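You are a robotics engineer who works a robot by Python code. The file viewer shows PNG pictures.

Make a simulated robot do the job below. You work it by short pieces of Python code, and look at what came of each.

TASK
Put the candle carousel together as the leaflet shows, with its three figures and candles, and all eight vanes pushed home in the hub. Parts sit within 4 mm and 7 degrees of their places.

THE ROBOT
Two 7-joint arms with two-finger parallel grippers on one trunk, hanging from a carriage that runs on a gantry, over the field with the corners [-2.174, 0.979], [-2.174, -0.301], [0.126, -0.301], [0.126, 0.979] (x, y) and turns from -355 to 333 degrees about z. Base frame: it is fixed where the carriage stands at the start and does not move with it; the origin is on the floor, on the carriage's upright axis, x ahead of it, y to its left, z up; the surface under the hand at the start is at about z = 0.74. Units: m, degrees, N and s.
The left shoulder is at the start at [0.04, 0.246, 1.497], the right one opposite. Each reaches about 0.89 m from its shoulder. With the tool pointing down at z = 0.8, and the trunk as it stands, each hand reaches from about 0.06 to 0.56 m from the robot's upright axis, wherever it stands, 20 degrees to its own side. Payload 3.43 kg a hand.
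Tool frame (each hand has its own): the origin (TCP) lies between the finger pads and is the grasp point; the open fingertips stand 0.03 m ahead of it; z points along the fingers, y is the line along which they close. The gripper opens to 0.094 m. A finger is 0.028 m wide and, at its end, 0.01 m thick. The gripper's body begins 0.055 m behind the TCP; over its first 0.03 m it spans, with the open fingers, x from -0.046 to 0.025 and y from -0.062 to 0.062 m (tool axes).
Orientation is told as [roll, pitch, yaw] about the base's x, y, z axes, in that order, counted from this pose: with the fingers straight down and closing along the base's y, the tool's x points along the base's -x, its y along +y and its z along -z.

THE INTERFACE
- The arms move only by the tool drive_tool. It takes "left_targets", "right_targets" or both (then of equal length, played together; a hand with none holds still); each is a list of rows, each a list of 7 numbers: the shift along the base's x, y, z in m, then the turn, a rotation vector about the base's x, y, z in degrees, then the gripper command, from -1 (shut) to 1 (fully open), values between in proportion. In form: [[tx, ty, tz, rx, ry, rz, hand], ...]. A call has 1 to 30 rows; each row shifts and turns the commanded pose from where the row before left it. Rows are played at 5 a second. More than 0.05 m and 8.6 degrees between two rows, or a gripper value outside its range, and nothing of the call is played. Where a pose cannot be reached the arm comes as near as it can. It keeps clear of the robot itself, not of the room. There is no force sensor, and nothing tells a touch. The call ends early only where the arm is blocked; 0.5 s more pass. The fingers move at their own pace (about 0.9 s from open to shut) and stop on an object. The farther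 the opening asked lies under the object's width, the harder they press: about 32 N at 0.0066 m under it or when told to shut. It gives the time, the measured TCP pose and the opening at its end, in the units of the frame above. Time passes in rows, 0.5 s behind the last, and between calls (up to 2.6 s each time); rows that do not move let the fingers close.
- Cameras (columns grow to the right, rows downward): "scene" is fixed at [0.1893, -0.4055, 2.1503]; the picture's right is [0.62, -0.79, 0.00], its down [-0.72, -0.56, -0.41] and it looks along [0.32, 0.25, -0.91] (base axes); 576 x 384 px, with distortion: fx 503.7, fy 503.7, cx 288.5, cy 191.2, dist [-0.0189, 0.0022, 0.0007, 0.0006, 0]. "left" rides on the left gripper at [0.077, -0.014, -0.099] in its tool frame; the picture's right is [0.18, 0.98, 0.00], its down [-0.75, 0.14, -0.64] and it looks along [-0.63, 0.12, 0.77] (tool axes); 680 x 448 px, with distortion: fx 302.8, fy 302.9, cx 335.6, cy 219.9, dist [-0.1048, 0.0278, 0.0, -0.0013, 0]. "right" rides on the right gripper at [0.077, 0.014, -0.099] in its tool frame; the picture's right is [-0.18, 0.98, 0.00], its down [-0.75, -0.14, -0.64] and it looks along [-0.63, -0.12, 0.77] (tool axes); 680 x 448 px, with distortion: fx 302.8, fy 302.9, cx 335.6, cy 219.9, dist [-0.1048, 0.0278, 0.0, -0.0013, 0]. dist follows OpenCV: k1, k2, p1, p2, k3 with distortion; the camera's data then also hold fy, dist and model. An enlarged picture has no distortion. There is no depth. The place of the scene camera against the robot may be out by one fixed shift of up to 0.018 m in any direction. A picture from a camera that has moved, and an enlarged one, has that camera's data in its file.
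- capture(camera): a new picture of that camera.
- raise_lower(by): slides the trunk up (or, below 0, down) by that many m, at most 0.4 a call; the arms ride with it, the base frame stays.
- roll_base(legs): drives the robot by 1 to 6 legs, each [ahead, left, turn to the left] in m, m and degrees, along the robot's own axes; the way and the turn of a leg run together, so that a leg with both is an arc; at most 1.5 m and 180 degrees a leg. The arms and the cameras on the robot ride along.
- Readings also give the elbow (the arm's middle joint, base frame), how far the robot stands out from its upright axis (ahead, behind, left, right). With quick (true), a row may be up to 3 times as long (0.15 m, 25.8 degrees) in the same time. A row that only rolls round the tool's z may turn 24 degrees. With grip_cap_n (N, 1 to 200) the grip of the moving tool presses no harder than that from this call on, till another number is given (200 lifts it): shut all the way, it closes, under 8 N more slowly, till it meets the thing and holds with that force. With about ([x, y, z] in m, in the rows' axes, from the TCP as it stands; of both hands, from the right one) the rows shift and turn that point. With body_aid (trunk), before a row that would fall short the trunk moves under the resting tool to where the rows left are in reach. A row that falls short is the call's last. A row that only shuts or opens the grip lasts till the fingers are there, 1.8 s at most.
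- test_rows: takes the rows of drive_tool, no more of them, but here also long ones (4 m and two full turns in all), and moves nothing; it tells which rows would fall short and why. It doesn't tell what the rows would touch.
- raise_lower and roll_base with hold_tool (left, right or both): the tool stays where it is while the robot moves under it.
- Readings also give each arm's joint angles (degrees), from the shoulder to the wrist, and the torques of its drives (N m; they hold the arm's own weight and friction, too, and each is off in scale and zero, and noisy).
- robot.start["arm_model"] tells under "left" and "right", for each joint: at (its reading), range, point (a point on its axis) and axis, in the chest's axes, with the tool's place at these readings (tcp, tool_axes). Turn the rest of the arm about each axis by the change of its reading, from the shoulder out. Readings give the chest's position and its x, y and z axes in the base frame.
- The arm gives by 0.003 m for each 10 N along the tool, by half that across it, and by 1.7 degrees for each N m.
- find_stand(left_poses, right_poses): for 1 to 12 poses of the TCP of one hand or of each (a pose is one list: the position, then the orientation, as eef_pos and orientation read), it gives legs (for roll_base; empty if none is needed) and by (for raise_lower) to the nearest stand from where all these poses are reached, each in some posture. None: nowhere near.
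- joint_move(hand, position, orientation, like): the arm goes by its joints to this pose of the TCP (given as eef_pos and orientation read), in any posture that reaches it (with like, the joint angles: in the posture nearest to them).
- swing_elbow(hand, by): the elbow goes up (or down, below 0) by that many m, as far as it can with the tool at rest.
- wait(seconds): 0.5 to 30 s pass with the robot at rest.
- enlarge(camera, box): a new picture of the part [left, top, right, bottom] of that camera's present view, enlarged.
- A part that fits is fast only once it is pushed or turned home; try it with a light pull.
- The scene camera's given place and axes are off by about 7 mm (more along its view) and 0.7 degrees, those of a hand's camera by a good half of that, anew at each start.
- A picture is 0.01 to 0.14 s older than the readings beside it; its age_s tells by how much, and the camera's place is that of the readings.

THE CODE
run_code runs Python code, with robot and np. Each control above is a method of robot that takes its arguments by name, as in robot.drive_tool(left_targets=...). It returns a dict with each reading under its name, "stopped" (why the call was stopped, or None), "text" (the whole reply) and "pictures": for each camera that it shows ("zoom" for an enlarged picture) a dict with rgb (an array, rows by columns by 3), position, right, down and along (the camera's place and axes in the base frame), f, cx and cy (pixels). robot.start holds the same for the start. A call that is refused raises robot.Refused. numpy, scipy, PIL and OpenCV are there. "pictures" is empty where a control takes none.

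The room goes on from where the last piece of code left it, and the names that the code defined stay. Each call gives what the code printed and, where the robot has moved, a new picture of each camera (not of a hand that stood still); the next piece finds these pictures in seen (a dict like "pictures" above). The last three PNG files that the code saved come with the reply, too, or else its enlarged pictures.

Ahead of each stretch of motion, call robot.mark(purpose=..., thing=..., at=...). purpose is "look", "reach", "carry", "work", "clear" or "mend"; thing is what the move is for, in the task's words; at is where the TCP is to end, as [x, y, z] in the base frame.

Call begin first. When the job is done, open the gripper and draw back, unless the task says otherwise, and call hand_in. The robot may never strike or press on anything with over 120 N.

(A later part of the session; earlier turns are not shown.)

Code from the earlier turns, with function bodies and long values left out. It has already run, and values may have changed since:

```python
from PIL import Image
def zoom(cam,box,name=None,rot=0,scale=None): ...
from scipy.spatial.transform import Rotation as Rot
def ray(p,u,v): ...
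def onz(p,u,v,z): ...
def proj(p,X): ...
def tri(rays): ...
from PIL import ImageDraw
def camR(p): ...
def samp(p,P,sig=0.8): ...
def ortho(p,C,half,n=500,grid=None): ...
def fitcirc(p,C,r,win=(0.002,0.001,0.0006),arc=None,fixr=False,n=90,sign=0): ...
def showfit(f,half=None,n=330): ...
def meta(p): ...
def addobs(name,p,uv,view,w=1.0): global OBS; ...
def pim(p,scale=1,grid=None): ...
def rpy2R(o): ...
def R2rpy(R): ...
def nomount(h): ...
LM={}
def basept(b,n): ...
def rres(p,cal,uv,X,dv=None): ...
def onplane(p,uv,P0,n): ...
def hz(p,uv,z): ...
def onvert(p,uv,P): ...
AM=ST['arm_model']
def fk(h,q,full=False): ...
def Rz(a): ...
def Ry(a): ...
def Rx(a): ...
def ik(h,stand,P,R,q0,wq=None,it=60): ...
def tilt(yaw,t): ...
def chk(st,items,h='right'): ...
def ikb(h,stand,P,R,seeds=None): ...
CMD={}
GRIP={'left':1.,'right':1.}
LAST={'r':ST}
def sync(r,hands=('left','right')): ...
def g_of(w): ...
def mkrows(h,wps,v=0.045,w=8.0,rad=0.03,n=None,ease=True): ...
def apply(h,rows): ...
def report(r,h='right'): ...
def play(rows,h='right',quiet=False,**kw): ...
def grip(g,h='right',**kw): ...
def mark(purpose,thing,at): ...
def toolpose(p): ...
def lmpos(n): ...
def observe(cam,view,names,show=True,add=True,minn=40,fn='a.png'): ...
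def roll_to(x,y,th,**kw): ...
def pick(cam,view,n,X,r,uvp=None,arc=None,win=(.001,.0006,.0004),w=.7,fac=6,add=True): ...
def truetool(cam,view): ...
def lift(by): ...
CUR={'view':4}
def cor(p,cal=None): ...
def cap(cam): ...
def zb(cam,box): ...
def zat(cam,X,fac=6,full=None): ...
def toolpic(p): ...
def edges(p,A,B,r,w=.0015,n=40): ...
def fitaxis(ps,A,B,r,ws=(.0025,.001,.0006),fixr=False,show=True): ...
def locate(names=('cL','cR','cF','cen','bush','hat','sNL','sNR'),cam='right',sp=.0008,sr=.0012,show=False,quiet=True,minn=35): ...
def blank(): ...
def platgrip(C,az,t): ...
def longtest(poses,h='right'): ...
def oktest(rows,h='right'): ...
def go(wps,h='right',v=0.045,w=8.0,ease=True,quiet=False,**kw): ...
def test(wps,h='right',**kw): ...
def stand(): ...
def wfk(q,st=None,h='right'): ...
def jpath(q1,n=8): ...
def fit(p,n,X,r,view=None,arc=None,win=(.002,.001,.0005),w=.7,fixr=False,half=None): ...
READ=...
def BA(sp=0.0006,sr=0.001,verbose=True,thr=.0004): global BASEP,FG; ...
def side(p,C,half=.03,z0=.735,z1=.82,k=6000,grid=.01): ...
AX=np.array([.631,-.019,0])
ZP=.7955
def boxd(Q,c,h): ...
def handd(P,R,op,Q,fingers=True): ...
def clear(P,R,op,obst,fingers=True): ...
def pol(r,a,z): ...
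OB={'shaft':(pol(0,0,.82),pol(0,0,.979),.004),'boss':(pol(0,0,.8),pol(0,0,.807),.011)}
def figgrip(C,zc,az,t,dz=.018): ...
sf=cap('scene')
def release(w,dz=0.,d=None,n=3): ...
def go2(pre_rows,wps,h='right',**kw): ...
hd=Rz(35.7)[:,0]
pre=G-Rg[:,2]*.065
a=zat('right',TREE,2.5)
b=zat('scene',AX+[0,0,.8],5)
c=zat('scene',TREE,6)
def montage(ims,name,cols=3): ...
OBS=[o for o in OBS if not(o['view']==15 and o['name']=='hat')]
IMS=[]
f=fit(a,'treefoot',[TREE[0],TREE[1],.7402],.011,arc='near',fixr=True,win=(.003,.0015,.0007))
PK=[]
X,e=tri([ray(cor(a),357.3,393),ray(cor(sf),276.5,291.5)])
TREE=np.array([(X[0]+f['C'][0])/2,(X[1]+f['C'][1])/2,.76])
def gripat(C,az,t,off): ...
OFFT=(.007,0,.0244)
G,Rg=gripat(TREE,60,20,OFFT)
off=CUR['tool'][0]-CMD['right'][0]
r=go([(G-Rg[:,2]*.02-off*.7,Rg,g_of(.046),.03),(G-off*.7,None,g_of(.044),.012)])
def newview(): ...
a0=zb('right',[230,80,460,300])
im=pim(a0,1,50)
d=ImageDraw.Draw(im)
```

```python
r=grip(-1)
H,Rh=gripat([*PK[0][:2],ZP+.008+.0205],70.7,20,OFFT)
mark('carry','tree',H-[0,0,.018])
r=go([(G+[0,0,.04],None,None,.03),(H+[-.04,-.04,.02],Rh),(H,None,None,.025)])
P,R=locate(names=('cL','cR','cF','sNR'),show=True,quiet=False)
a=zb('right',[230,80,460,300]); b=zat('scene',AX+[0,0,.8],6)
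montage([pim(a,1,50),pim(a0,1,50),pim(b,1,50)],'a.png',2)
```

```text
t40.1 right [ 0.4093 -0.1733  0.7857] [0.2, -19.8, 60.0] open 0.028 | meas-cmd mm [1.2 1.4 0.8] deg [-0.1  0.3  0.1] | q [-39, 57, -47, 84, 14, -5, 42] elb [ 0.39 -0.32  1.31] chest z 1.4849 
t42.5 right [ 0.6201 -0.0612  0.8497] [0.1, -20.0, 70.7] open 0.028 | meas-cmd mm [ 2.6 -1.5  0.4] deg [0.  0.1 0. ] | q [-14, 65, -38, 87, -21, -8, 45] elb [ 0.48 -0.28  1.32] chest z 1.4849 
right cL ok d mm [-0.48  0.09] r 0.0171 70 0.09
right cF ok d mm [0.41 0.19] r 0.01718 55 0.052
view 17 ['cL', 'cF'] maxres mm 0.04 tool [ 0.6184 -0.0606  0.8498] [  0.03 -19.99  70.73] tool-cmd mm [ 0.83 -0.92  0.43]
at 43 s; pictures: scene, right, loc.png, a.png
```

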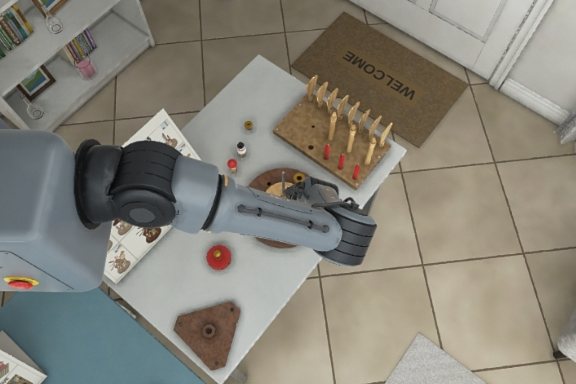

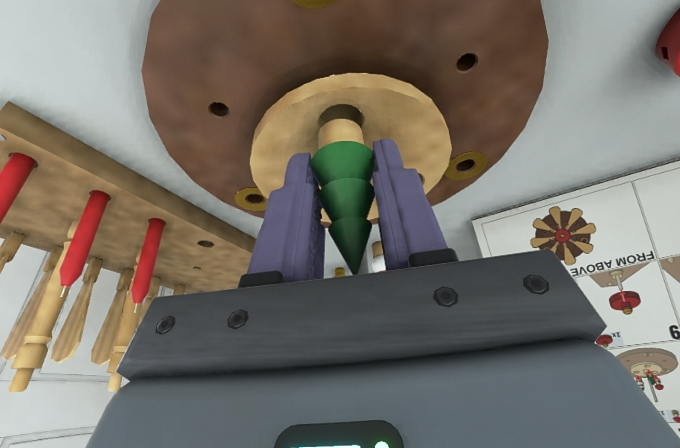

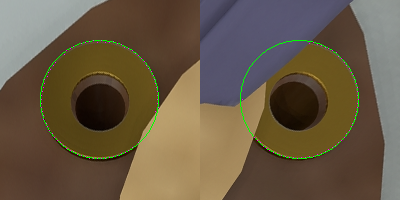

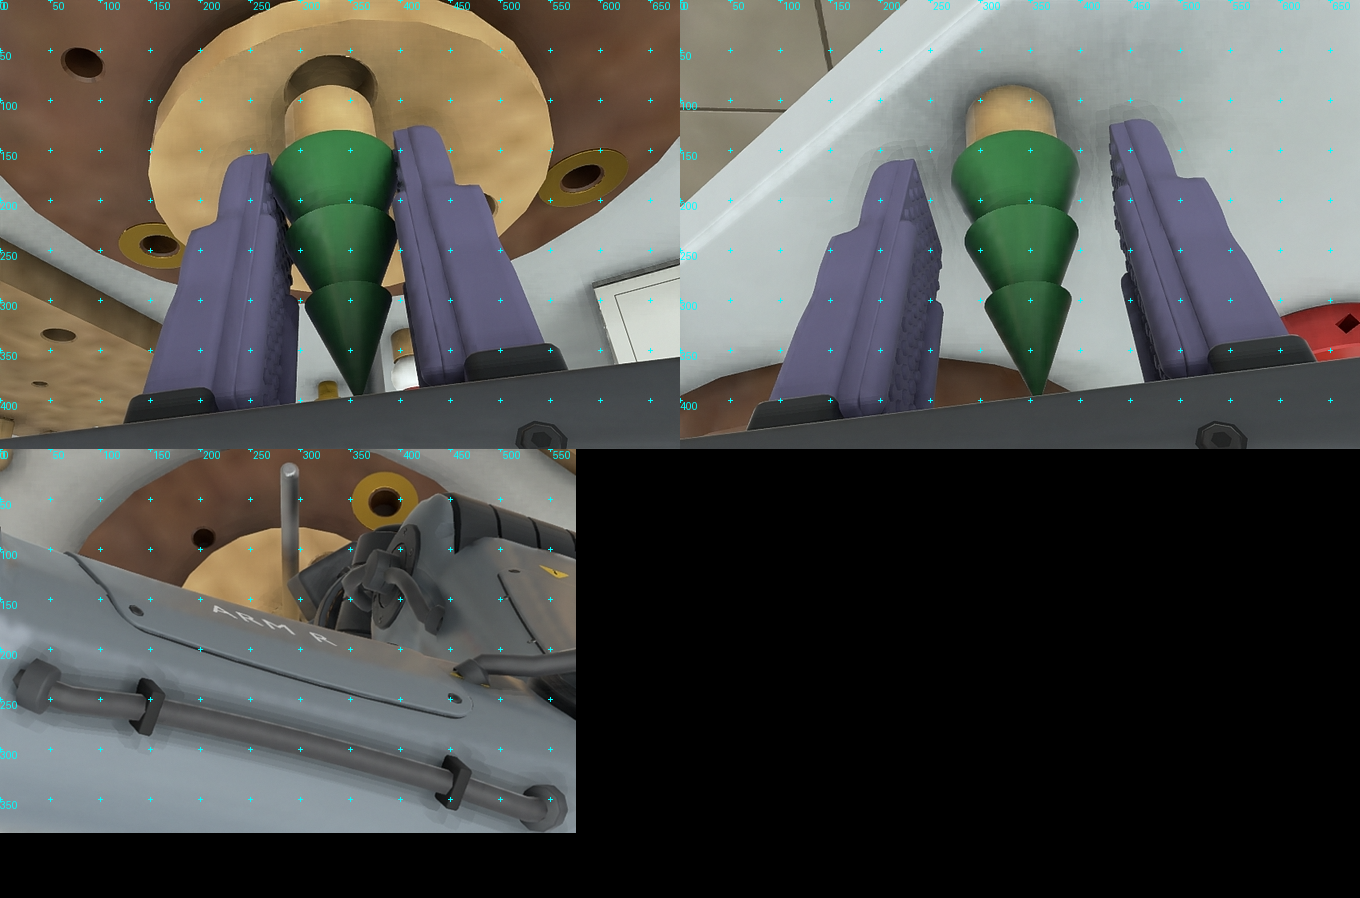

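```python
READ['right',CUR['view']]=(r['right_eef_pos'],r['right_orientation'])
IMS=[]
def pegcheck(off,hgt,pk,rp=.011):
    "off: tool point on the figure's axis, hgt above its foot"
    P,R=CUR['tool']; foot=P+R@np.array(off)-[0,0,hgt]; p=zat('right',foot,4)
    f1=fit(p,'foot',foot+[0,0,.001],rp,arc='near',fixr=True,win=(.0015,.0008)); f2=fit(p,'pocket',[*pk[:2],ZP],.0123,arc='near',win=(.002,.001,.0006))
    print('foot by hand',foot,'pocket by scene',pk); return foot,f1,f2
foot,f1,f2=pegcheck(OFFT,.0205,PK[0]); montage([i.resize((380,380)) for i in IMS],'a.png')
```

```text
right foot [ 0.6192 -0.0584  0.8049] 0.011 90 0.028
right pocket [ 0.6183 -0.0575  0.7955] 0.01232 74 0.078
foot by hand [ 0.6189 -0.0589  0.8039] pocket by scene [ 0.6181 -0.058   0.795 ]
at 43 s; pictures: a.png
```

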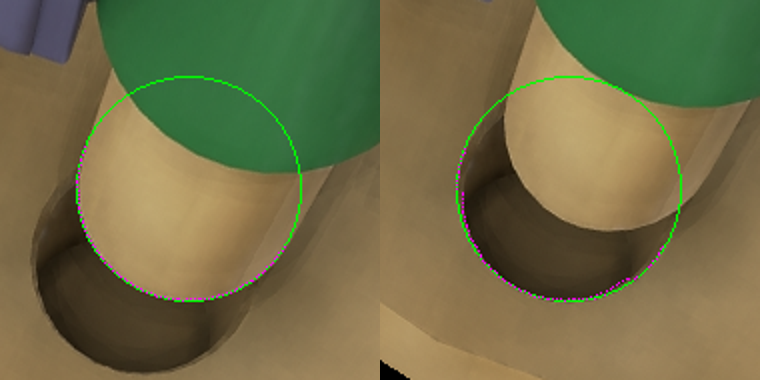

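```python
d=f2['C']-f1['C']; c=CMD['right'][0]+[d[0],d[1],0]; t0_=np.array(r['right_joint torques'])
r=go([(c-[0,0,.005],None,None,.008),(c-[0,0,.0084+.010+.002],None,None,.006)]); print(np.array(r['right_joint torques'])-t0_)
P,R=locate(names=('cL','cR','cF'))
print('foot z',(P+R@np.array(OFFT))[2]-.0205)
a=zb('right',[230,80,460,300]); montage([pim(a,1,50)],'a.png',2)
```

```text
t43.9 right [ 0.6179 -0.0593  0.8294] [0.1, -20.0, 70.6] open 0.028 | meas-cmd mm [ 1.3 -0.5  0.5] deg [ 0.   0.1 -0.1] | q [-12, 62, -39, 82, -21, -7, 42] elb [ 0.47 -0.28  1.31] chest z 1.4849 
[ 0.05 -1.13 -0.46 -0.57 -0.01  0.31 -0.04]
view 18 ['cL', 'cF'] maxres mm 0.07 tool [ 0.6172 -0.0598  0.8298] [  0.14 -20.05  70.74] tool-cmd mm [ 0.55 -1.02  0.83]
foot z 0.7839291329874043
at 44 s; pictures: scene, right, a.png
```

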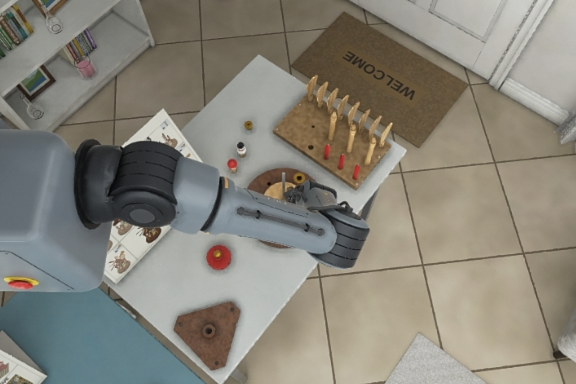

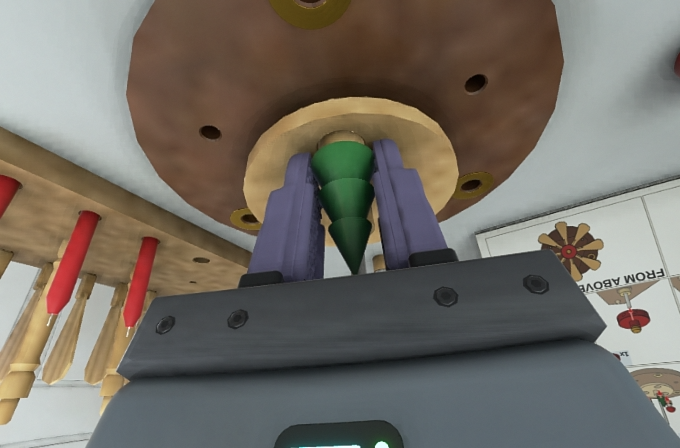

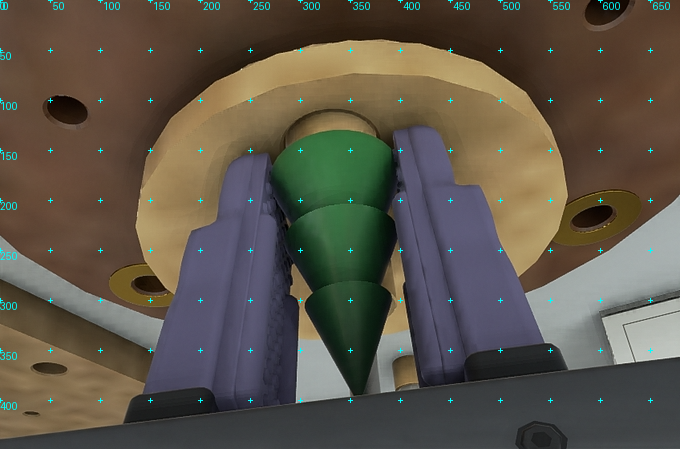

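```python
t0_=np.array(r['right_joint torques'])
mark('work','tree',CMD['right'][0]-[0,0,.0025])
r=go([(CMD['right'][0]-[0,0,.0028],None,None,.003)],ease=False); print(np.array(r['right_joint torques'])-t0_)
P,R=locate(names=('cL','cR','cF'))
print('foot z',(P+R@np.array(OFFT))[2]-.0205)
a=zb('right',[230,80,460,300]); montage([pim(a,1,50)],'a.png',2)
```

```text
t44.2 right [ 0.6181 -0.0595  0.8289] [0.2, -20.1, 70.7] open 0.028 | meas-cmd mm [ 1.5 -0.7  2.8] deg [0.2 0.1 0.1] | q [-12, 61, -39, 82, -21, -7, 42] elb [ 0.47 -0.28  1.31] chest z 1.4868 
[-0.11 -1.42 -0.29 -1.45  0.05 -0.61  0.04]
view 19 ['cL', 'cF'] maxres mm 0.06 tool [ 0.6173 -0.06    0.8293] [  0.24 -20.15  70.76] tool-cmd mm [ 0.65 -1.21  3.19]
foot z 0.7834938558110243
at 44 s; pictures: scene, a.png
```

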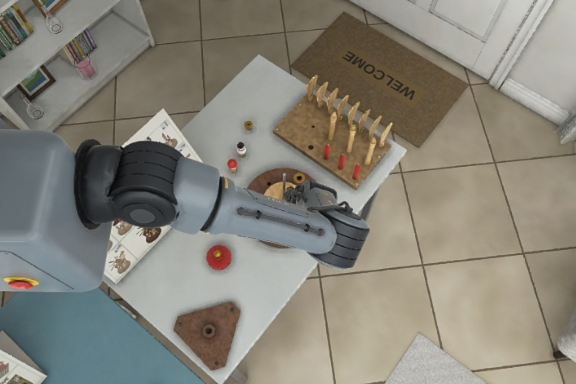

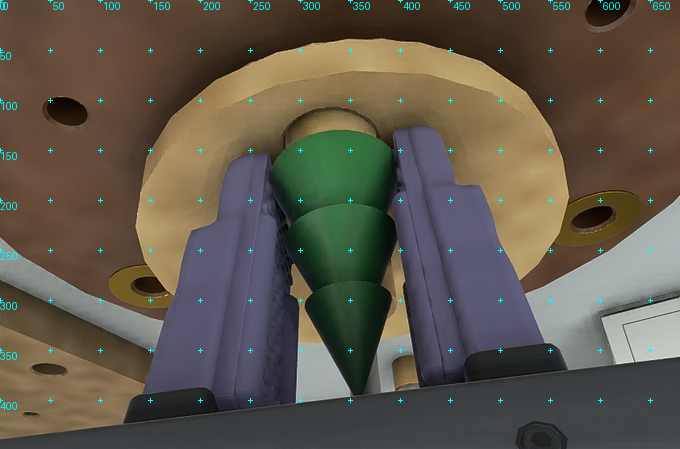

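```python
c=CMD['right'][0]+[0,0,.0025]; Rc=CMD['right'][1]; hd=Rz(70.7)[:,0]
mark('clear','tree',c-hd*.05+[0,0,.05])
r=play(release(.044,.0025),quiet=True); print(r['right_opening'])
MUSH=np.array([.636,.1858,.782]); OFFM=(.002,0,.016)
G,Rg=gripat(MUSH,25,20,OFFM); pre=G-Rg[:,2]*.045
mark('reach','mushroom',pre)
wps=[(c-hd*.04+[0,0,.035],None,None,.03),((.535,-.06,.89),tilt(50,20),g_of(.05)),((.545,.08,.88),tilt(30,20)),(pre,Rg)]
r=go(wps)
P,R=locate(names=('hat','bush','sNL','hole'))
a=zat('right',MUSH,3); b=zat('scene',AX+[0,0,.8],6)
montage([pim(a,1,50),pim(b,1,50)],'a.png',2)
```

```text
0.044
t47.9 right [0.6198 0.1787 0.8406] [0.1, -19.7, 25.2] open 0.0499 | meas-cmd mm [1.  0.9 0.6] deg [-0.   0.3  0.2] | q [3, 31, -36, 83, -18, -52, 70] elb [ 0.44 -0.14  1.19] chest z 1.4839 
view 20 ['hat', 'bush', 'sNL', 'hole'] maxres mm 0.3 tool [0.6187 0.1778 0.8409] [  0.14 -19.8   25.24] tool-cmd mm [-0.11  0.07  0.85]
at 48 s; pictures: scene, right, a.png
```

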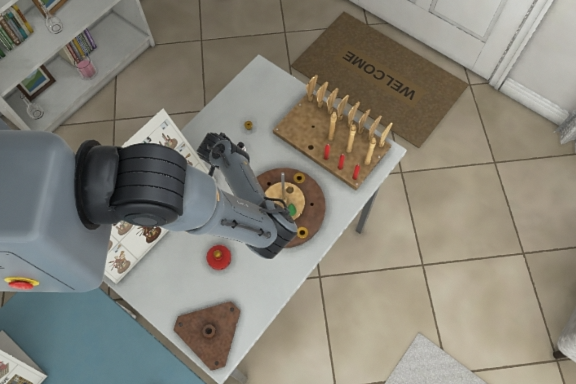

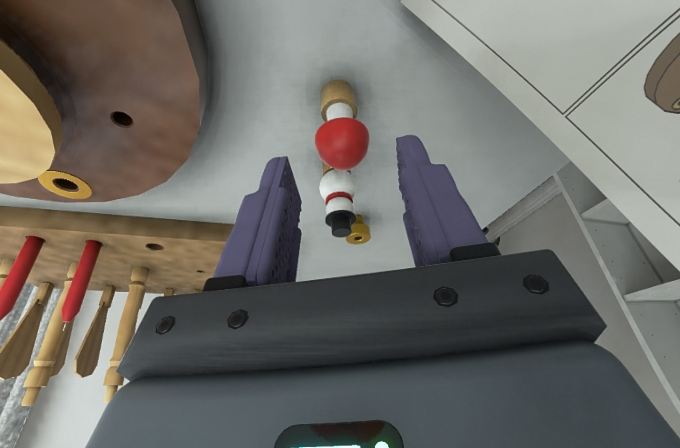

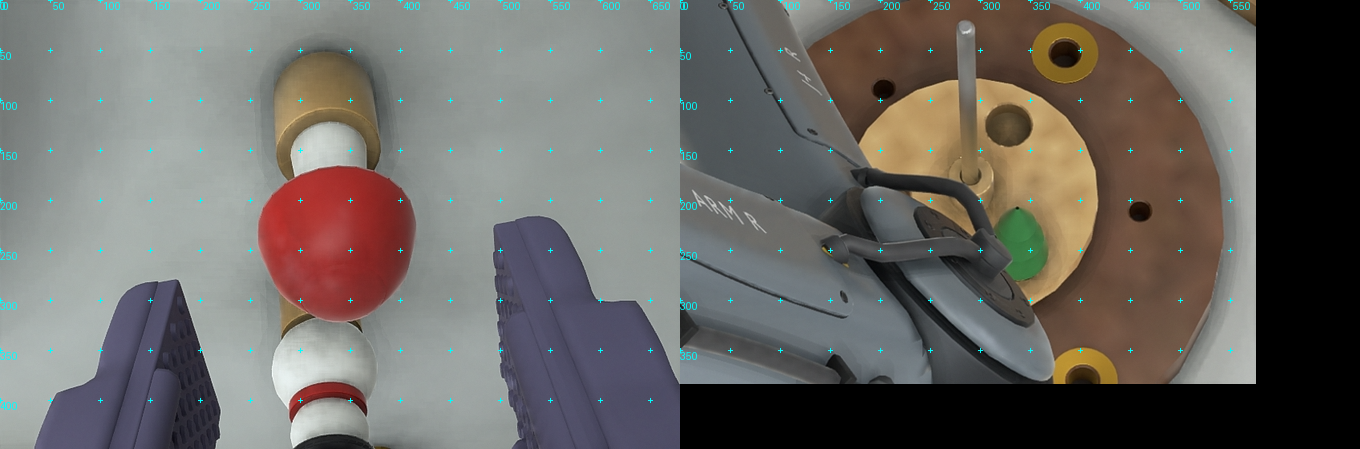

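```python
READ['right',CUR['view']]=(r['right_eef_pos'],r['right_orientation'])
IMS=[]
f1=fit(a,'foot',[*MUSH[:2],.7405],.011,arc='near',fixr=True); f2=fit(a,'cap',[*MUSH[:2],.780],.0155,arc='near',fixr=True)
g=fit(b,'pk',PK[1],.01146)
montage(IMS,'b.png')
MUSH[:2]=(f1['C'][:2]+f2['C'][:2])/2; print(MUSH)
assert np.linalg.norm(f1['C'][:2]-f2['C'][:2])<.002
G,Rg=gripat(MUSH,25,20,OFFM); off=CUR['tool'][0]-CMD['right'][0]
mark('reach','mushroom',G)
r=go([(G-off*.7,Rg,g_of(.044),.018)]); newview(); a0=zb('right',[230,60,460,280])
r=grip(-1)
H,Rh=gripat([*PK[2][:2],ZP+.008+.0425],-45,20,OFFM)
mark('carry','mushroom',H-[0,0,.02])
r=go([(G+[0,0,.035],None,None,.03),(H+[0.005,.05,.02],tilt(-25,20)),(H,Rh,None,.025)])
P,R=locate(names=('cL','cR','cF','sNR','sNL','hole'),show=True)
a=zb('right',[230,60,460,280]); IMS=[]
foot,f1,f2=pegcheck(OFFM,.0425,PK[2]); montage([pim(a,1,50),pim(a0,1,50)]+[i.resize((380,380)) for i in IMS],'a.png',2)
```

```text
right foot [0.6349 0.1852 0.7405] 0.011 63 0.113
right cap [0.6368 0.1857 0.78  ] 0.0155 89 0.081
scene pk [ 0.6716 -0.0109  0.795 ] 0.01155 84 0.09
[0.6358 0.1855 0.782 ]
t49.3 right [0.633  0.1838 0.798 ] [0.2, -20.0, 25.0] open 0.045 | meas-cmd mm [ 0.3 -0.1  0.9] deg [0.2 0.1 0.1] | q [7, 27, -40, 70, -13, -45, 66] elb [ 0.44 -0.11  1.18] chest z 1.4839 
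t50.4 right [0.6328 0.1833 0.7978] [0.1, -20.0, 24.9] open 0.0296 | meas-cmd mm [ 0.1 -0.6  0.7] deg [ 0.1  0.  -0.1] | q [7, 27, -40, 70, -13, -45, 66] elb [ 0.44 -0.11  1.18] chest z 1.4839 
t53.3 right [0.6017 0.0141 0.8626] [0.3, -19.8, -45.4] open 0.0296 | meas-cmd mm [-0.8 -0.4  0.9] deg [ 0.3 -0.1 -0.3] | q [-19, 25, -11, 95, 2, -75, 100] elb [ 0.34 -0.19  1.18] chest z 1.4839 
view 22 ['cR', 'cF', 'hole'] maxres mm 0.13 tool [0.6019 0.0138 0.8621] [  0.25 -19.96 -45.28] tool-cmd mm [-0.58 -0.66  0.39]
right foot [0.6057 0.0105 0.8049] 0.011 80 0.037
right pocket [0.6038 0.0114 0.7955] 0.01136 74 0.035
foot by hand [0.6045 0.0113 0.8039] pocket by scene [0.6051 0.0119 0.795 ]
at 53 s; pictures: scene, right, b.png, loc.png, a.png
```

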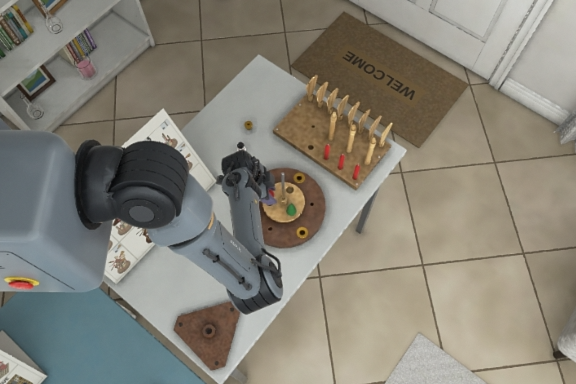

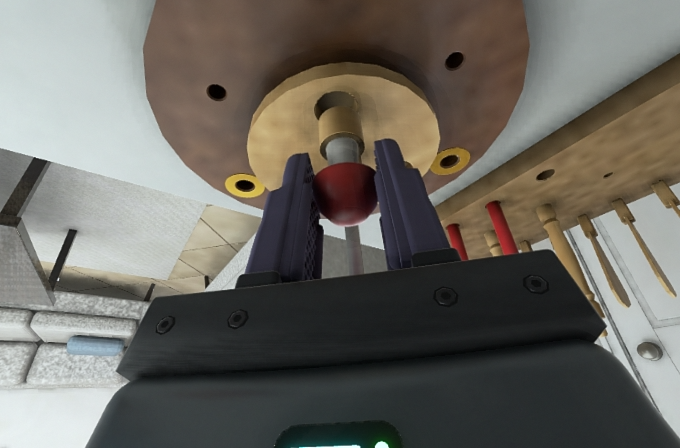

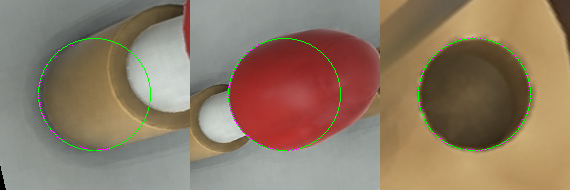

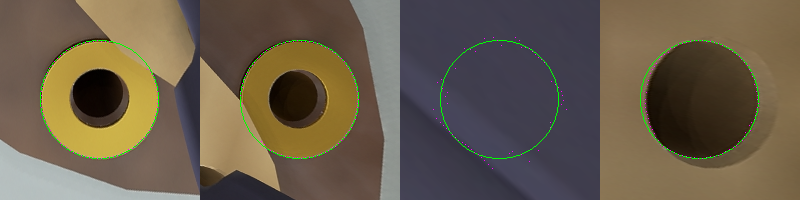

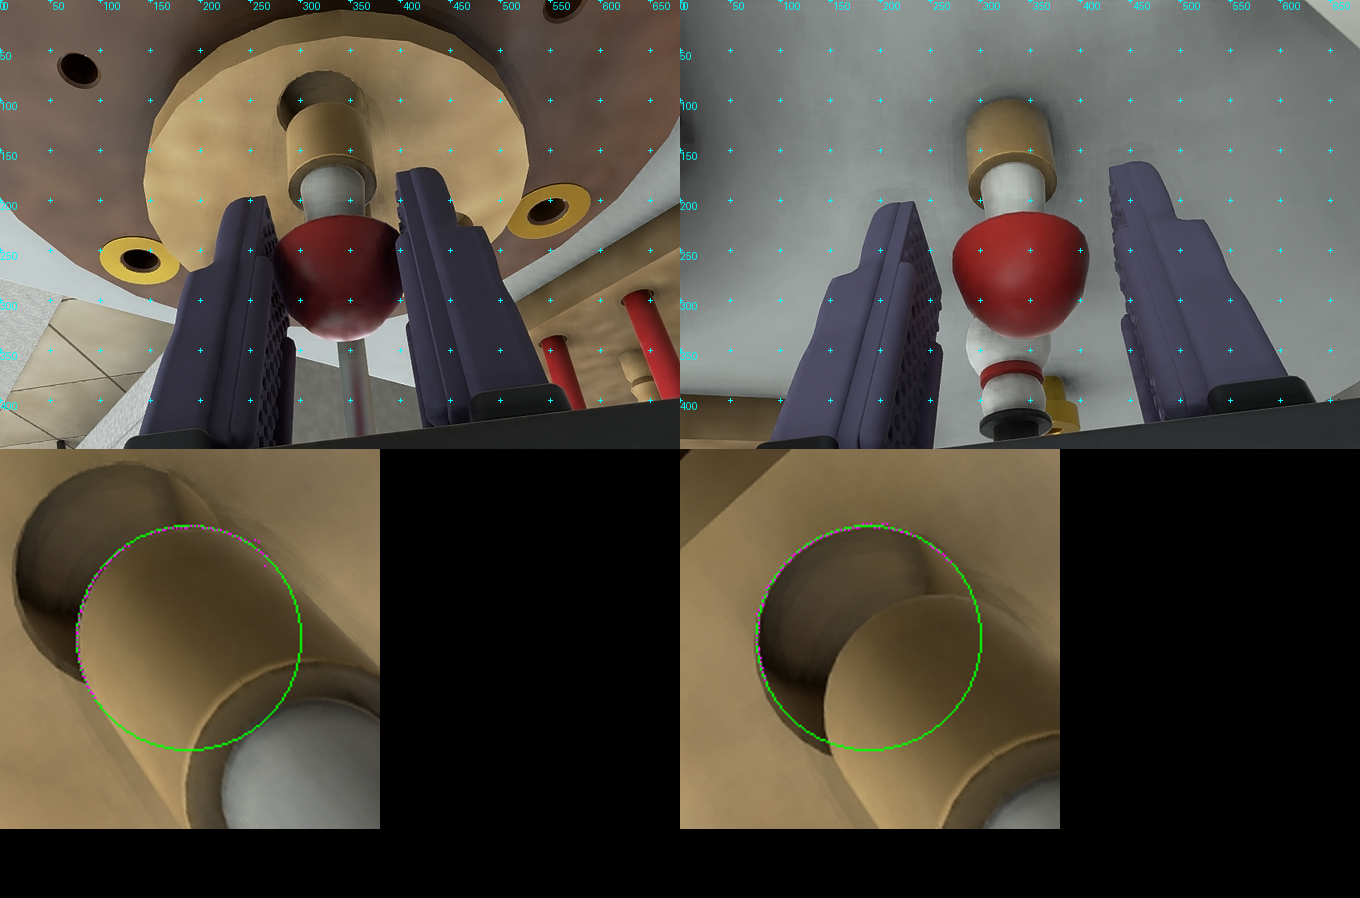

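```python
READ['right',CUR['view']]=(r['right_eef_pos'],r['right_orientation'])
c=CMD['right'][0]+[-.0011,.0002,0]; t0_=np.array(r['right_joint torques'])
r=go([(c-[0,0,.005],None,None,.008),(c-[0,0,.0208+.0022],None,None,.006)]); print(np.array(r['right_joint torques'])-t0_)
P,R=locate(names=('cL','cR','cF'))
print('foot z',(P+R@np.array(OFFM))[2]-.0418)
a=zb('right',[230,60,460,280]); montage([pim(a,1,50)],'a.png',2)
```

```text
t54.6 right [0.6036 0.0142 0.8396] [0.4, -20.0, -45.3] open 0.0296 | meas-cmd mm [ 2.2 -0.5  0.9] deg [ 0.3 -0.3 -0.2] | q [-17, 24, -14, 91, 3, -72, 100] elb [ 0.34 -0.18  1.18] chest z 1.484 
[-1.64 -0.97 -0.2  -1.47 -0.26  0.36 -0.09]
view 23 ['cR', 'cF'] maxres mm 0.03 tool [0.6018 0.0145 0.8404] [  0.23 -20.01 -45.18] tool-cmd mm [ 0.4  -0.16  1.65]
foot z 0.782847158510222
at 55 s; pictures: scene, right, a.png
```

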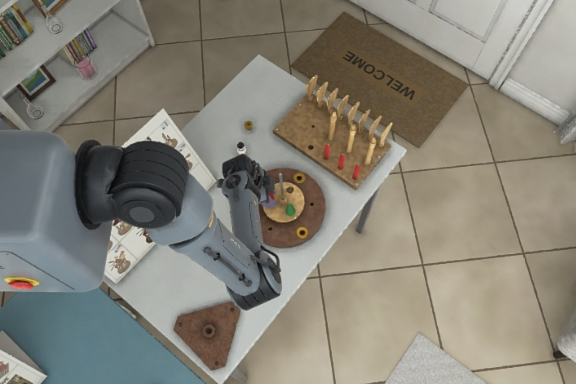

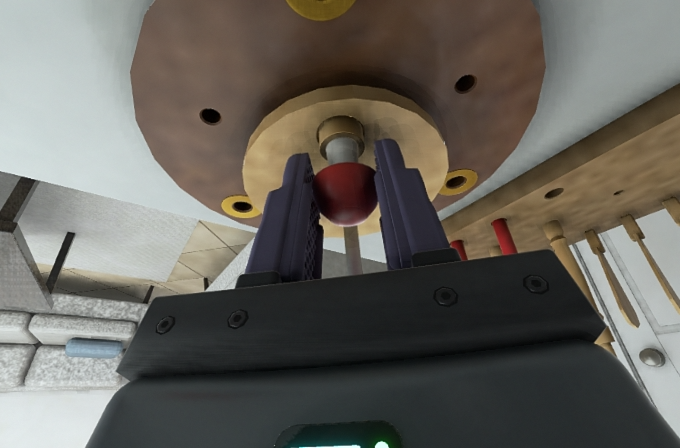

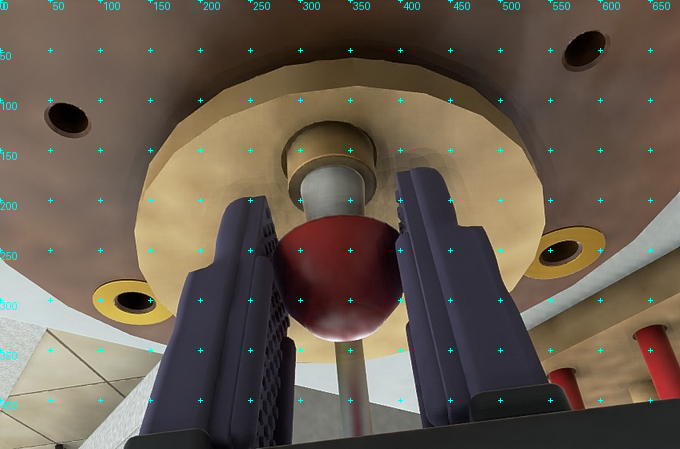

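```python
def segd(A,B,Q):
    t=np.clip((Q-A)@(B-A)/((B-A)@(B-A)),0,1); return np.linalg.norm(Q-A-t[:,None]*(B-A),axis=1)
def track(q,P,R,st):
    C=np.array([st[0],st[1],st[3]]); Rc=Rz(st[2]); Pd=Rc.T@(P-C); Rd=Rc.T@R; rg=np.array(AM['right']['range'])
    for k in range(8):
        p,Rt,pts,axs=fk('right',q,True); e=np.r_[Pd-p,.3*Rot.from_matrix(Rd@Rt.T).as_rotvec()]; J=np.r_[np.cross(axs,p-pts).T,.3*axs.T]
        q=np.clip(q+np.degrees(J.T@np.linalg.solve(J@J.T+1e-4*np.eye(6),e)),rg[:,0],rg[:,1])
    return q
def sim(wps,obst,every=0,**kw):
    "least clearances (mm) of hand and arm along the path"
    rows=mkrows('right',wps,**kw); P,R=CMD['right']; q=np.array(LAST['r']['right_joint angles'],float); st=stand(); best={}
    for i,rw in enumerate(rows):
        P=P+rw[:3]; R=Rot.from_rotvec(rw[3:6],degrees=True).as_matrix()@R; q=track(q,P,R,st); _,_,pts=wfk(q,st); op=max(.047*(rw[6]+1),.01)
        for n,(A,B,rr) in obst.items():
            Q=np.array(A)+(np.array(B)-A)*np.linspace(0,1,30)[:,None]; D=handd(P,R,op,Q); D['fore']=segd(pts[3],pts[5],Q)-.055; D['upper']=segd(pts[1],pts[3],Q)-.065
            for k in D:
                key=(n,'arm' if k in('fore','upper') else 'hand'); d=D[k].min()-rr
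                if key not in best or d<best[key][0]: best[key]=(d,k,i)
        if every and i%every==0: print(i,q.round(0).astype(int).tolist(),pts[3].round(2))
    print(len(rows),'rows; end q',q.round(0).astype(int).tolist(),'elbow',pts[3].round(2),{n[0]+':'+v[1]:(round(v[0]*1e3),v[2]) for n,v in best.items() if v[0]<.06})
    print(oktest(mkrows('right',wps,n=min(30,len(rows)),**kw))[1][:160])
OB['tree']=(pol(.041,251.5,.80),pol(.041,251.5,.845),.014); OB['mush']=(pol(.041,132,.80),pol(.041,132,.83),.016)
CAND=[np.array([.8398,-.0215+k*-.055,.762]) for k in range(3)]
for k in range(3): OB['cand%d'%k]=(CAND[k],CAND[k]+[0,0,.085],.007)
OB['leaf']=(np.array([.573,.2,.745]),np.array([.573,.355,1.01]),.003)
SNOW=np.array([*LM['hat'][:2],.770]); OFFS=(.005,0,.020)
c=CMD['right'][0]+[0,0,.002]; hd=Rz(-45)[:,0]
G,Rg=gripat(SNOW,65,20,OFFS); pre=G-Rg[:,2]*.03+[0,0,.03]
H,Rh=gripat([.6716,-.0109,ZP+.008+.0305],180,20,OFFS)
GRIP['right']=g_of(.044)
w1=[(c-hd*.035+[0,0,.035],None,None,.03),((.62,.12,.89),tilt(0,20)),(pre,Rg)]
sim(w1,OB)
w2=[(G,Rg),(G+[0,0,.04],None),((.73,.12,.88),tilt(140,20)),(H+[.025,.01,.02],Rh),(H,None),(H-[0,0,.02],None)]
sim(w1+w2,OB,every=6); GRIP['right']=-1; blank()
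```

```text
17 rows; end q [15, 34, -35, 69, -38, -31, 41] elbow [ 0.5  -0.12  1.21] {'shaft:motor': (24, 0), 'boss:tip': (27, 0), 'tree:tip': (34, 0), 'mush:tip': (5, 0)}
every row is in reach
0 [-18, 25, -14, 93, 4, -73, 101] [ 0.34 -0.19  1.18]
6 [-11, 30, -22, 98, -10, -70, 86] [ 0.38 -0.18  1.19]
12 [3, 35, -28, 84, -30, -46, 61] [ 0.45 -0.16  1.2 ]
18 [18, 32, -38, 61, -38, -27, 36] [ 0.5  -0.1   1.21]
24 [34, 38, -51, 48, -58, -7, -1] [ 0.56 -0.08  1.26]
30 [44, 41, -70, 39, -70, 3, -46] [ 0.59 -0.07  1.29]
35 rows; end q [39, 43, -76, 41, -65, 4, -61] elbow [ 0.57 -0.1   1.28] {'shaft:motor': (14, 34), 'shaft:fore': (50, 34), 'boss:tip': (13, 34), 'tree:tip': (22, 34), 'mush:tip': (5, 0), 'cand0:cam': (42, 34), 'cand1:cam': (49, 34)}
every row is in reach
at 55 s; pictures: scene, z.png
```

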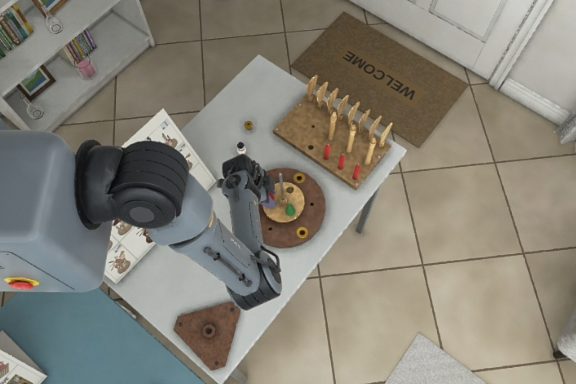

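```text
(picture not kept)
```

```python
mark('clear','mushroom',w1[0][0])
r=play(release(.044,.002),quiet=True); print(r['right_opening'])
mark('reach','snowman',G)
r=go(w1+[(G-[0,0,.0005],Rg,None,.018)]); newview()
a0=zb('right',[230,60,460,280]); b=zat('scene',AX+[0,0,.8],6)
def overlay(p,pts,scale=1):
    im=pim(p,scale,50); d=ImageDraw.Draw(im)
    for X in pts:
        u,v=proj(cor(toolpic(p)),X)*scale; d.ellipse([u-3,v-3,u+3,v+3],outline=(255,0,255))
    return im
montage([overlay(a0,[Rg.T@(np.r_[SNOW[:2],z]-G) for z in(.7395,.77,.8095)]),pim(b,1,50)],'a.png')
```

```text
0.0442
t60.3 right [0.6935 0.197  0.7898] [0.3, -20.2, 64.8] open 0.0442 | meas-cmd mm [ 0.4 -0.9 -0.2] deg [ 0.3  0.2 -0.1] | q [21, 27, -40, 49, -31, -23, 33] elb [ 0.49 -0.06  1.2 ] chest z 1.4842
at 60 s; pictures: scene, right, a.png
```

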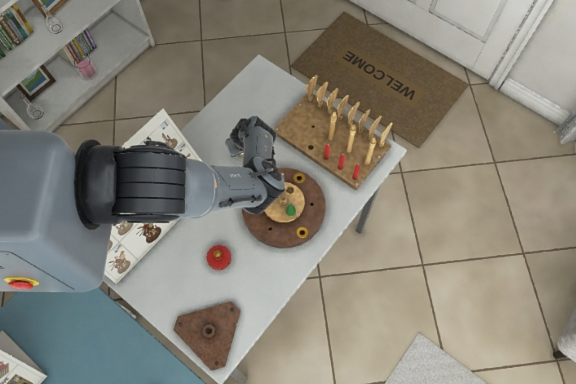

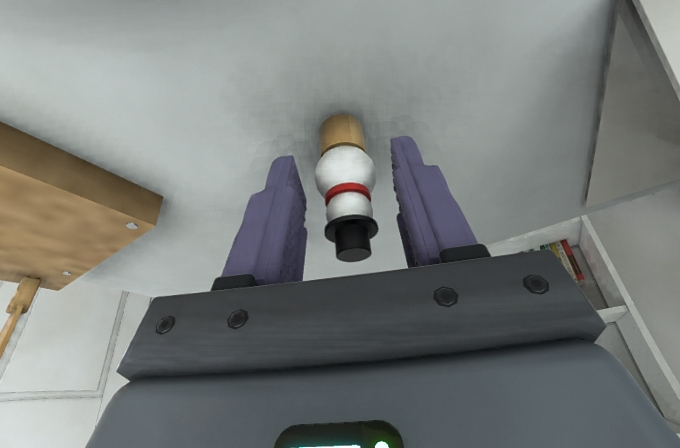

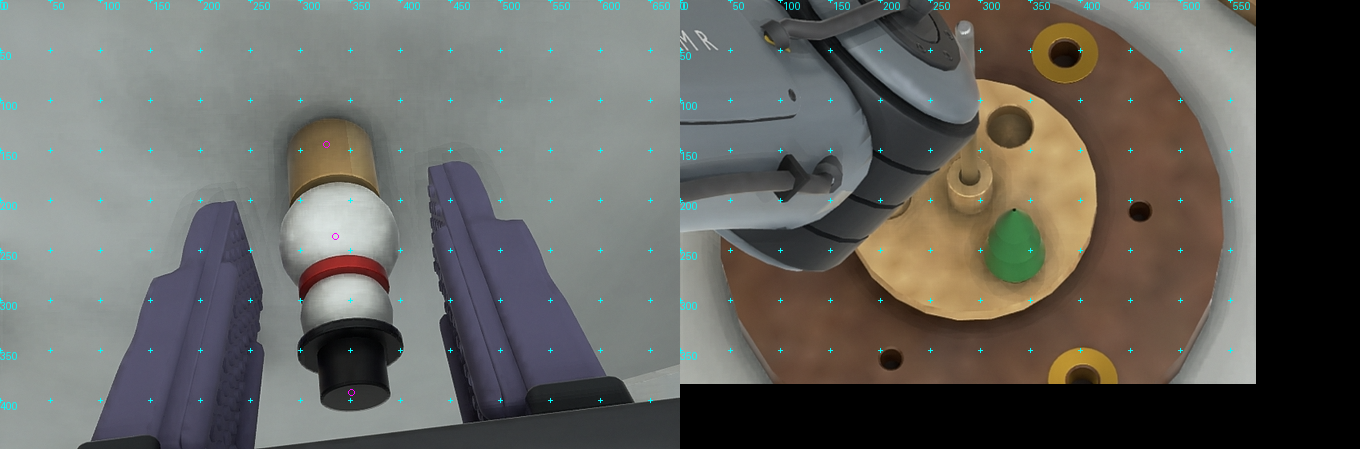

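```python
IMS=[]; g=fit(b,'pk',PK[1],.01146); PK[1]=g['C']
r=grip(-1)
H,Rh=gripat([*PK[1][:2],ZP+.008+.0305],180,20,OFFS)
mark('carry','snowman',H-[0,0,.02])
r=go([(G+[0,0,.04],None,None,.03),((.73,.12,.88),tilt(140,20)),(H+[.025,.01,.02],Rh),(H,None,None,.02)])
P,R=locate(names=('cL','cR','cF'),show=True); READ['right',CUR['view']]=(r['right_eef_pos'],r['right_orientation'])
a=zb('right',[230,60,460,280]); IMS=[]
foot,f1,f2=pegcheck(OFFS,.0305,PK[1]); montage([pim(a,1,50),pim(a0,1,50)]+[i.resize((380,380)) for i in IMS],'a.png',2)
```

```text
scene pk [ 0.6713 -0.0118  0.795 ] 0.01149 84 0.106
t61.4 right [0.6935 0.1972 0.7899] [0.2, -20.2, 64.8] open 0.0261 | meas-cmd mm [ 0.4 -0.7 -0.1] deg [ 0.3  0.1 -0.1] | q [21, 26, -40, 49, -31, -23, 33] elb [ 0.49 -0.06  1.2 ] chest z 1.4842 
t65.7 right [ 0.674  -0.0125  0.8534] [0.1, -20.1, -179.9] open 0.0261 | meas-cmd mm [ 0.5 -0.7 -1.1] deg [-0.1  0.1  0.1] | q [39, 47, -74, 48, -67, 2, -58] elb [ 0.57 -0.12  1.29] chest z 1.4842 
view 25 ['cR'] maxres mm 0.03 tool [ 0.6736 -0.0121  0.8542] [   0.04  -20.12 -179.9 ] tool-cmd mm [ 0.17 -0.31 -0.28]
right foot [ 0.6698 -0.0121  0.8042] 0.011 84 0.022
right pocket [ 0.671  -0.012   0.7955] 0.01228 71 0.081
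foot by hand [ 0.6715 -0.0121  0.8032] pocket by scene [ 0.6713 -0.0118  0.795 ]
at 66 s; pictures: scene, right, loc.png, a.png
```

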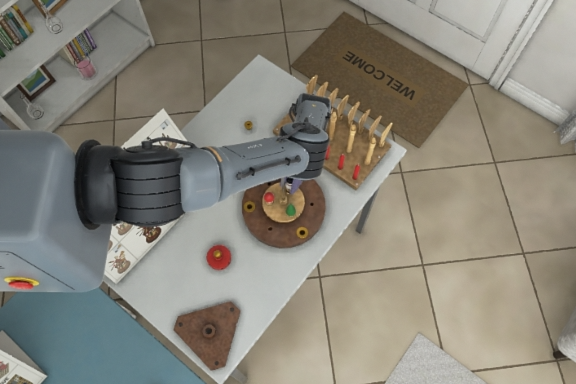

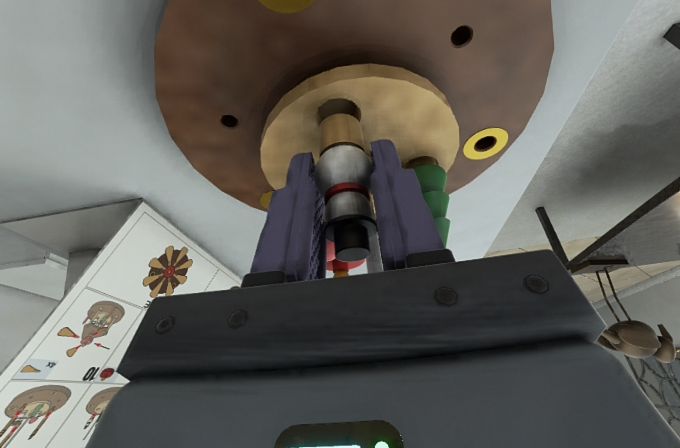

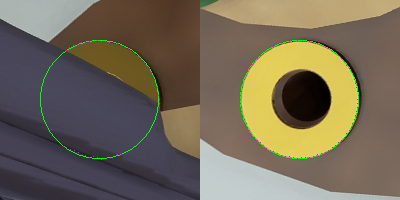

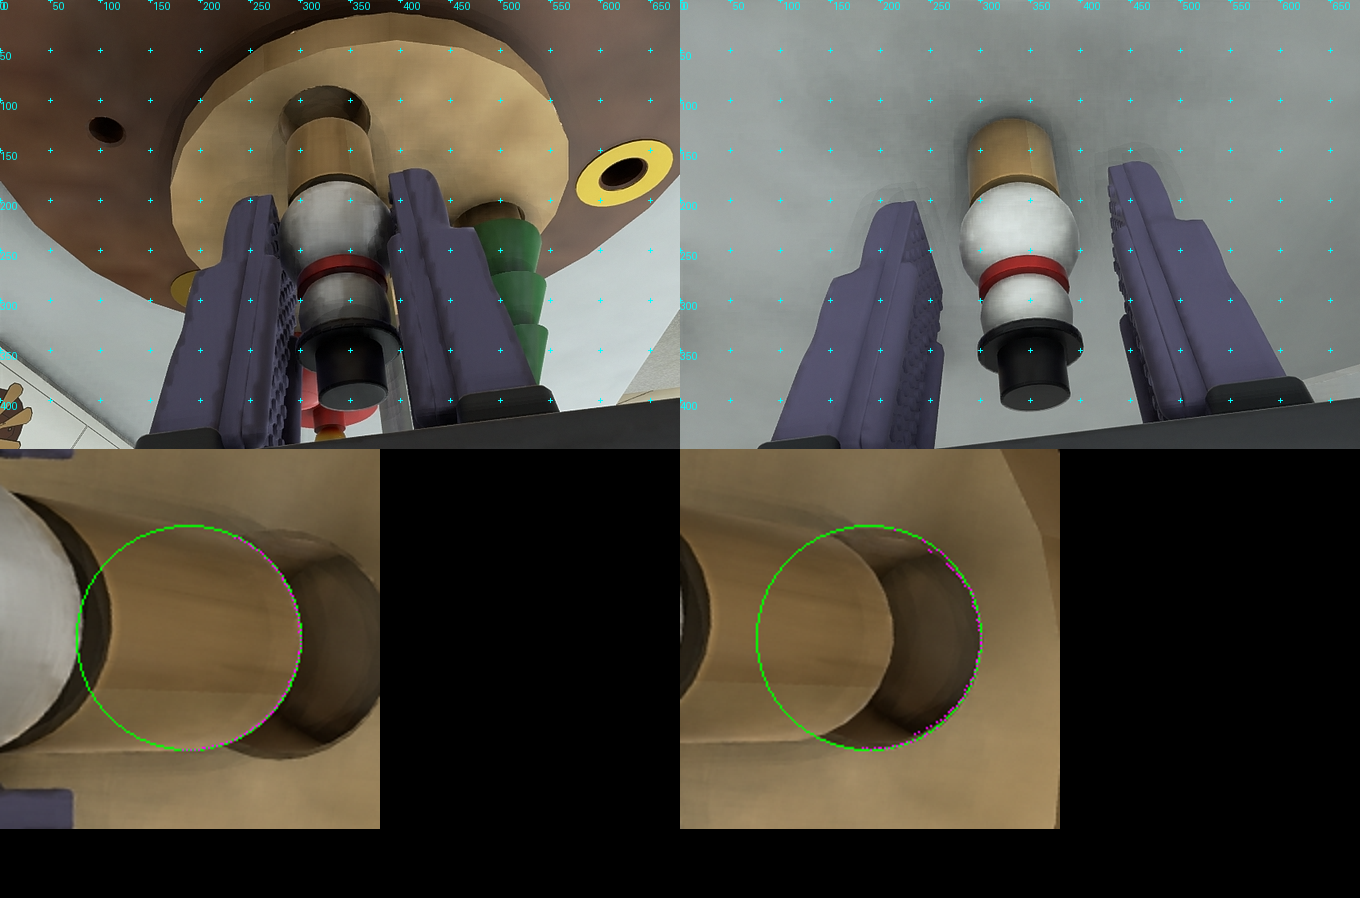

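```python
c=CMD['right'][0]+[.0008,.0001,0]; t0_=np.array(r['right_joint torques'])
r=go([(c-[0,0,.005],None,None,.008),(c-[0,0,.0200+.0025],None,None,.006)]); print(np.array(r['right_joint torques'])-t0_)
P,R=locate(names=('cR','cF'))
print('foot z',(P+R@np.array(OFFS))[2]-.0300)
a=zb('right',[230,60,460,280]); montage([pim(a,1,50)],'a.png',2)
```

```text
t67.1 right [ 0.6747 -0.0124  0.8343] [0.1, -20.3, 180.1] open 0.0261 | meas-cmd mm [ 0.4 -0.7  2.3] deg [-0.1  0.3  0.1] | q [39, 42, -76, 38, -66, 4, -62] elb [ 0.57 -0.09  1.28] chest z 1.4843 
[-0.36 -2.08 -1.73 -1.31  0.63  0.01 -0.06]
view 26 ['cR'] maxres mm 0.03 tool [ 0.6752 -0.0123  0.8336] [  -0.01  -20.33 -179.94] tool-cmd mm [ 0.9  -0.56  1.59]
foot z 0.7831001768810422
at 67 s; pictures: scene, right, a.png
```

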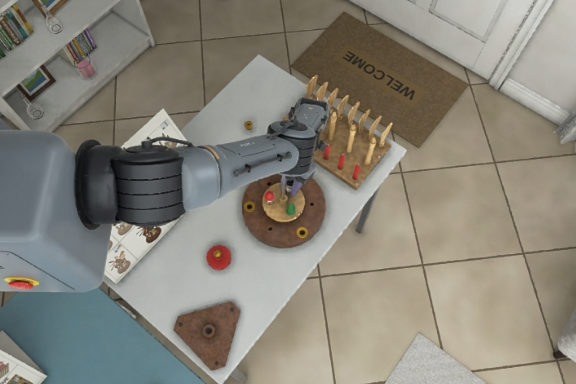

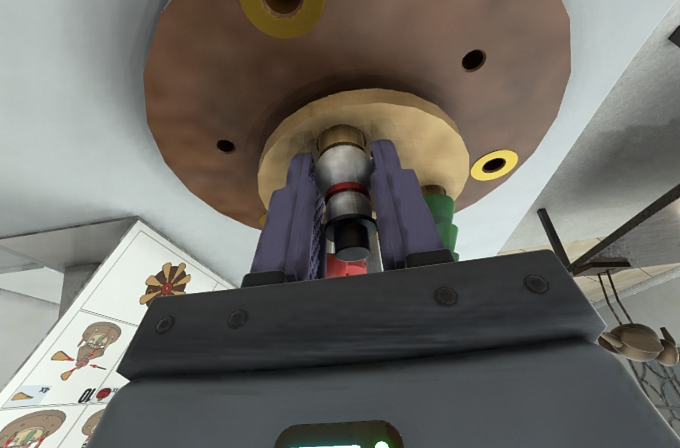

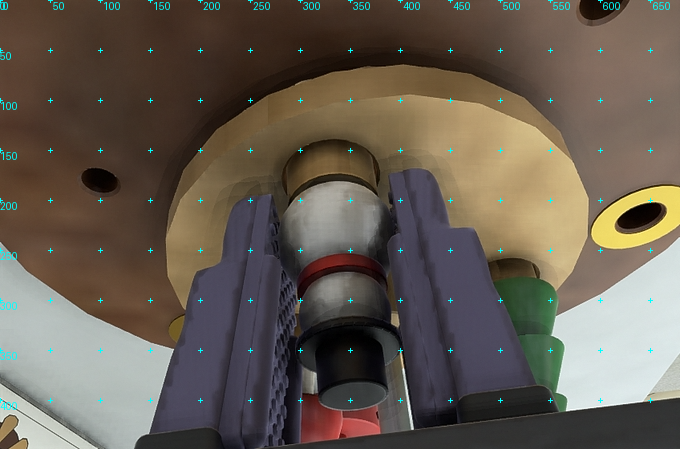

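```python
c=CMD['right'][0]+[0,0,.002]
OB['snow']=(pol(.041,10.5,.80),pol(.041,10.5,.845),.013)
POST=[np.r_[LM[n][:2],.884] for n in('post1','post2','post3')]
for k in range(3): OB['post%d'%k]=(POST[k]-[0,0,.12],POST[k]+[0,0,.015],.01)
OB['vanes']=(np.array([.975,.15,.855]),np.array([.975,-.135,.855]),.027)
OFFP=(0.,0,.012); G,Rg=gripat(POST[2],50,12,OFFP)
w1=[(c+[.03,0,.04],None,None,.03),((.74,-.03,.96),tilt(150,15),g_of(.036)),(G+[0,0,.104],Rg)]
GRIP['right']=g_of(.042); sim(w1,OB); GRIP['right']=-1
mark('clear','snowman',w1[0][0])
r=play(release(.042,.002),quiet=True); print(r['right_opening'])
mark('reach','post',G)
r=go(w1)
P,R=locate(names=('sNR','sFR','sFL','sNL','hole')); READ['right',CUR['view']]=(r['right_eef_pos'],r['right_orientation'])
a=zat('right',POST[2]-[0,0,.05],2.5); b=zat('scene',AX+[0,0,.8],6)
montage([side(a,POST[2],z0=.75,z1=.92,k=3500),pim(b)],'a.png')
```

```text
20 rows; end q [45, 57, -44, 27, -64, -5, 35] elbow [ 0.6  -0.16  1.36] {'shaft:motor': (21, 0), 'shaft:fore': (59, 0), 'boss:tip': (20, 0), 'tree:tip': (28, 0), 'mush:tip': (37, 0), 'cand0:cam': (42, 0), 'cand1:cam': (48, 0), 'snow:tip': (8, 1), 'post1:tip': (60, 14), 'post2:tip': (52, 16)}
every row is in reach
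0.0422
t72.2 right [ 0.9047 -0.1342  0.9992] [0.0, -12.1, 50.1] open 0.0361 | meas-cmd mm [ 1.1 -0.6 -0.5] deg [ 0.1 -0.1  0.1] | q [46, 56, -44, 25, -65, -5, 33] elb [ 0.6  -0.16  1.35] chest z 1.4842 
view 27 ['sFR', 'sFL', 'sNL', 'hole'] maxres mm 0.81 tool [ 0.904  -0.1346  1.0004] [ -0.   -12.05  50.13] tool-cmd mm [ 0.38 -0.98  0.65]
at 72 s; pictures: scene, right, a.png
```

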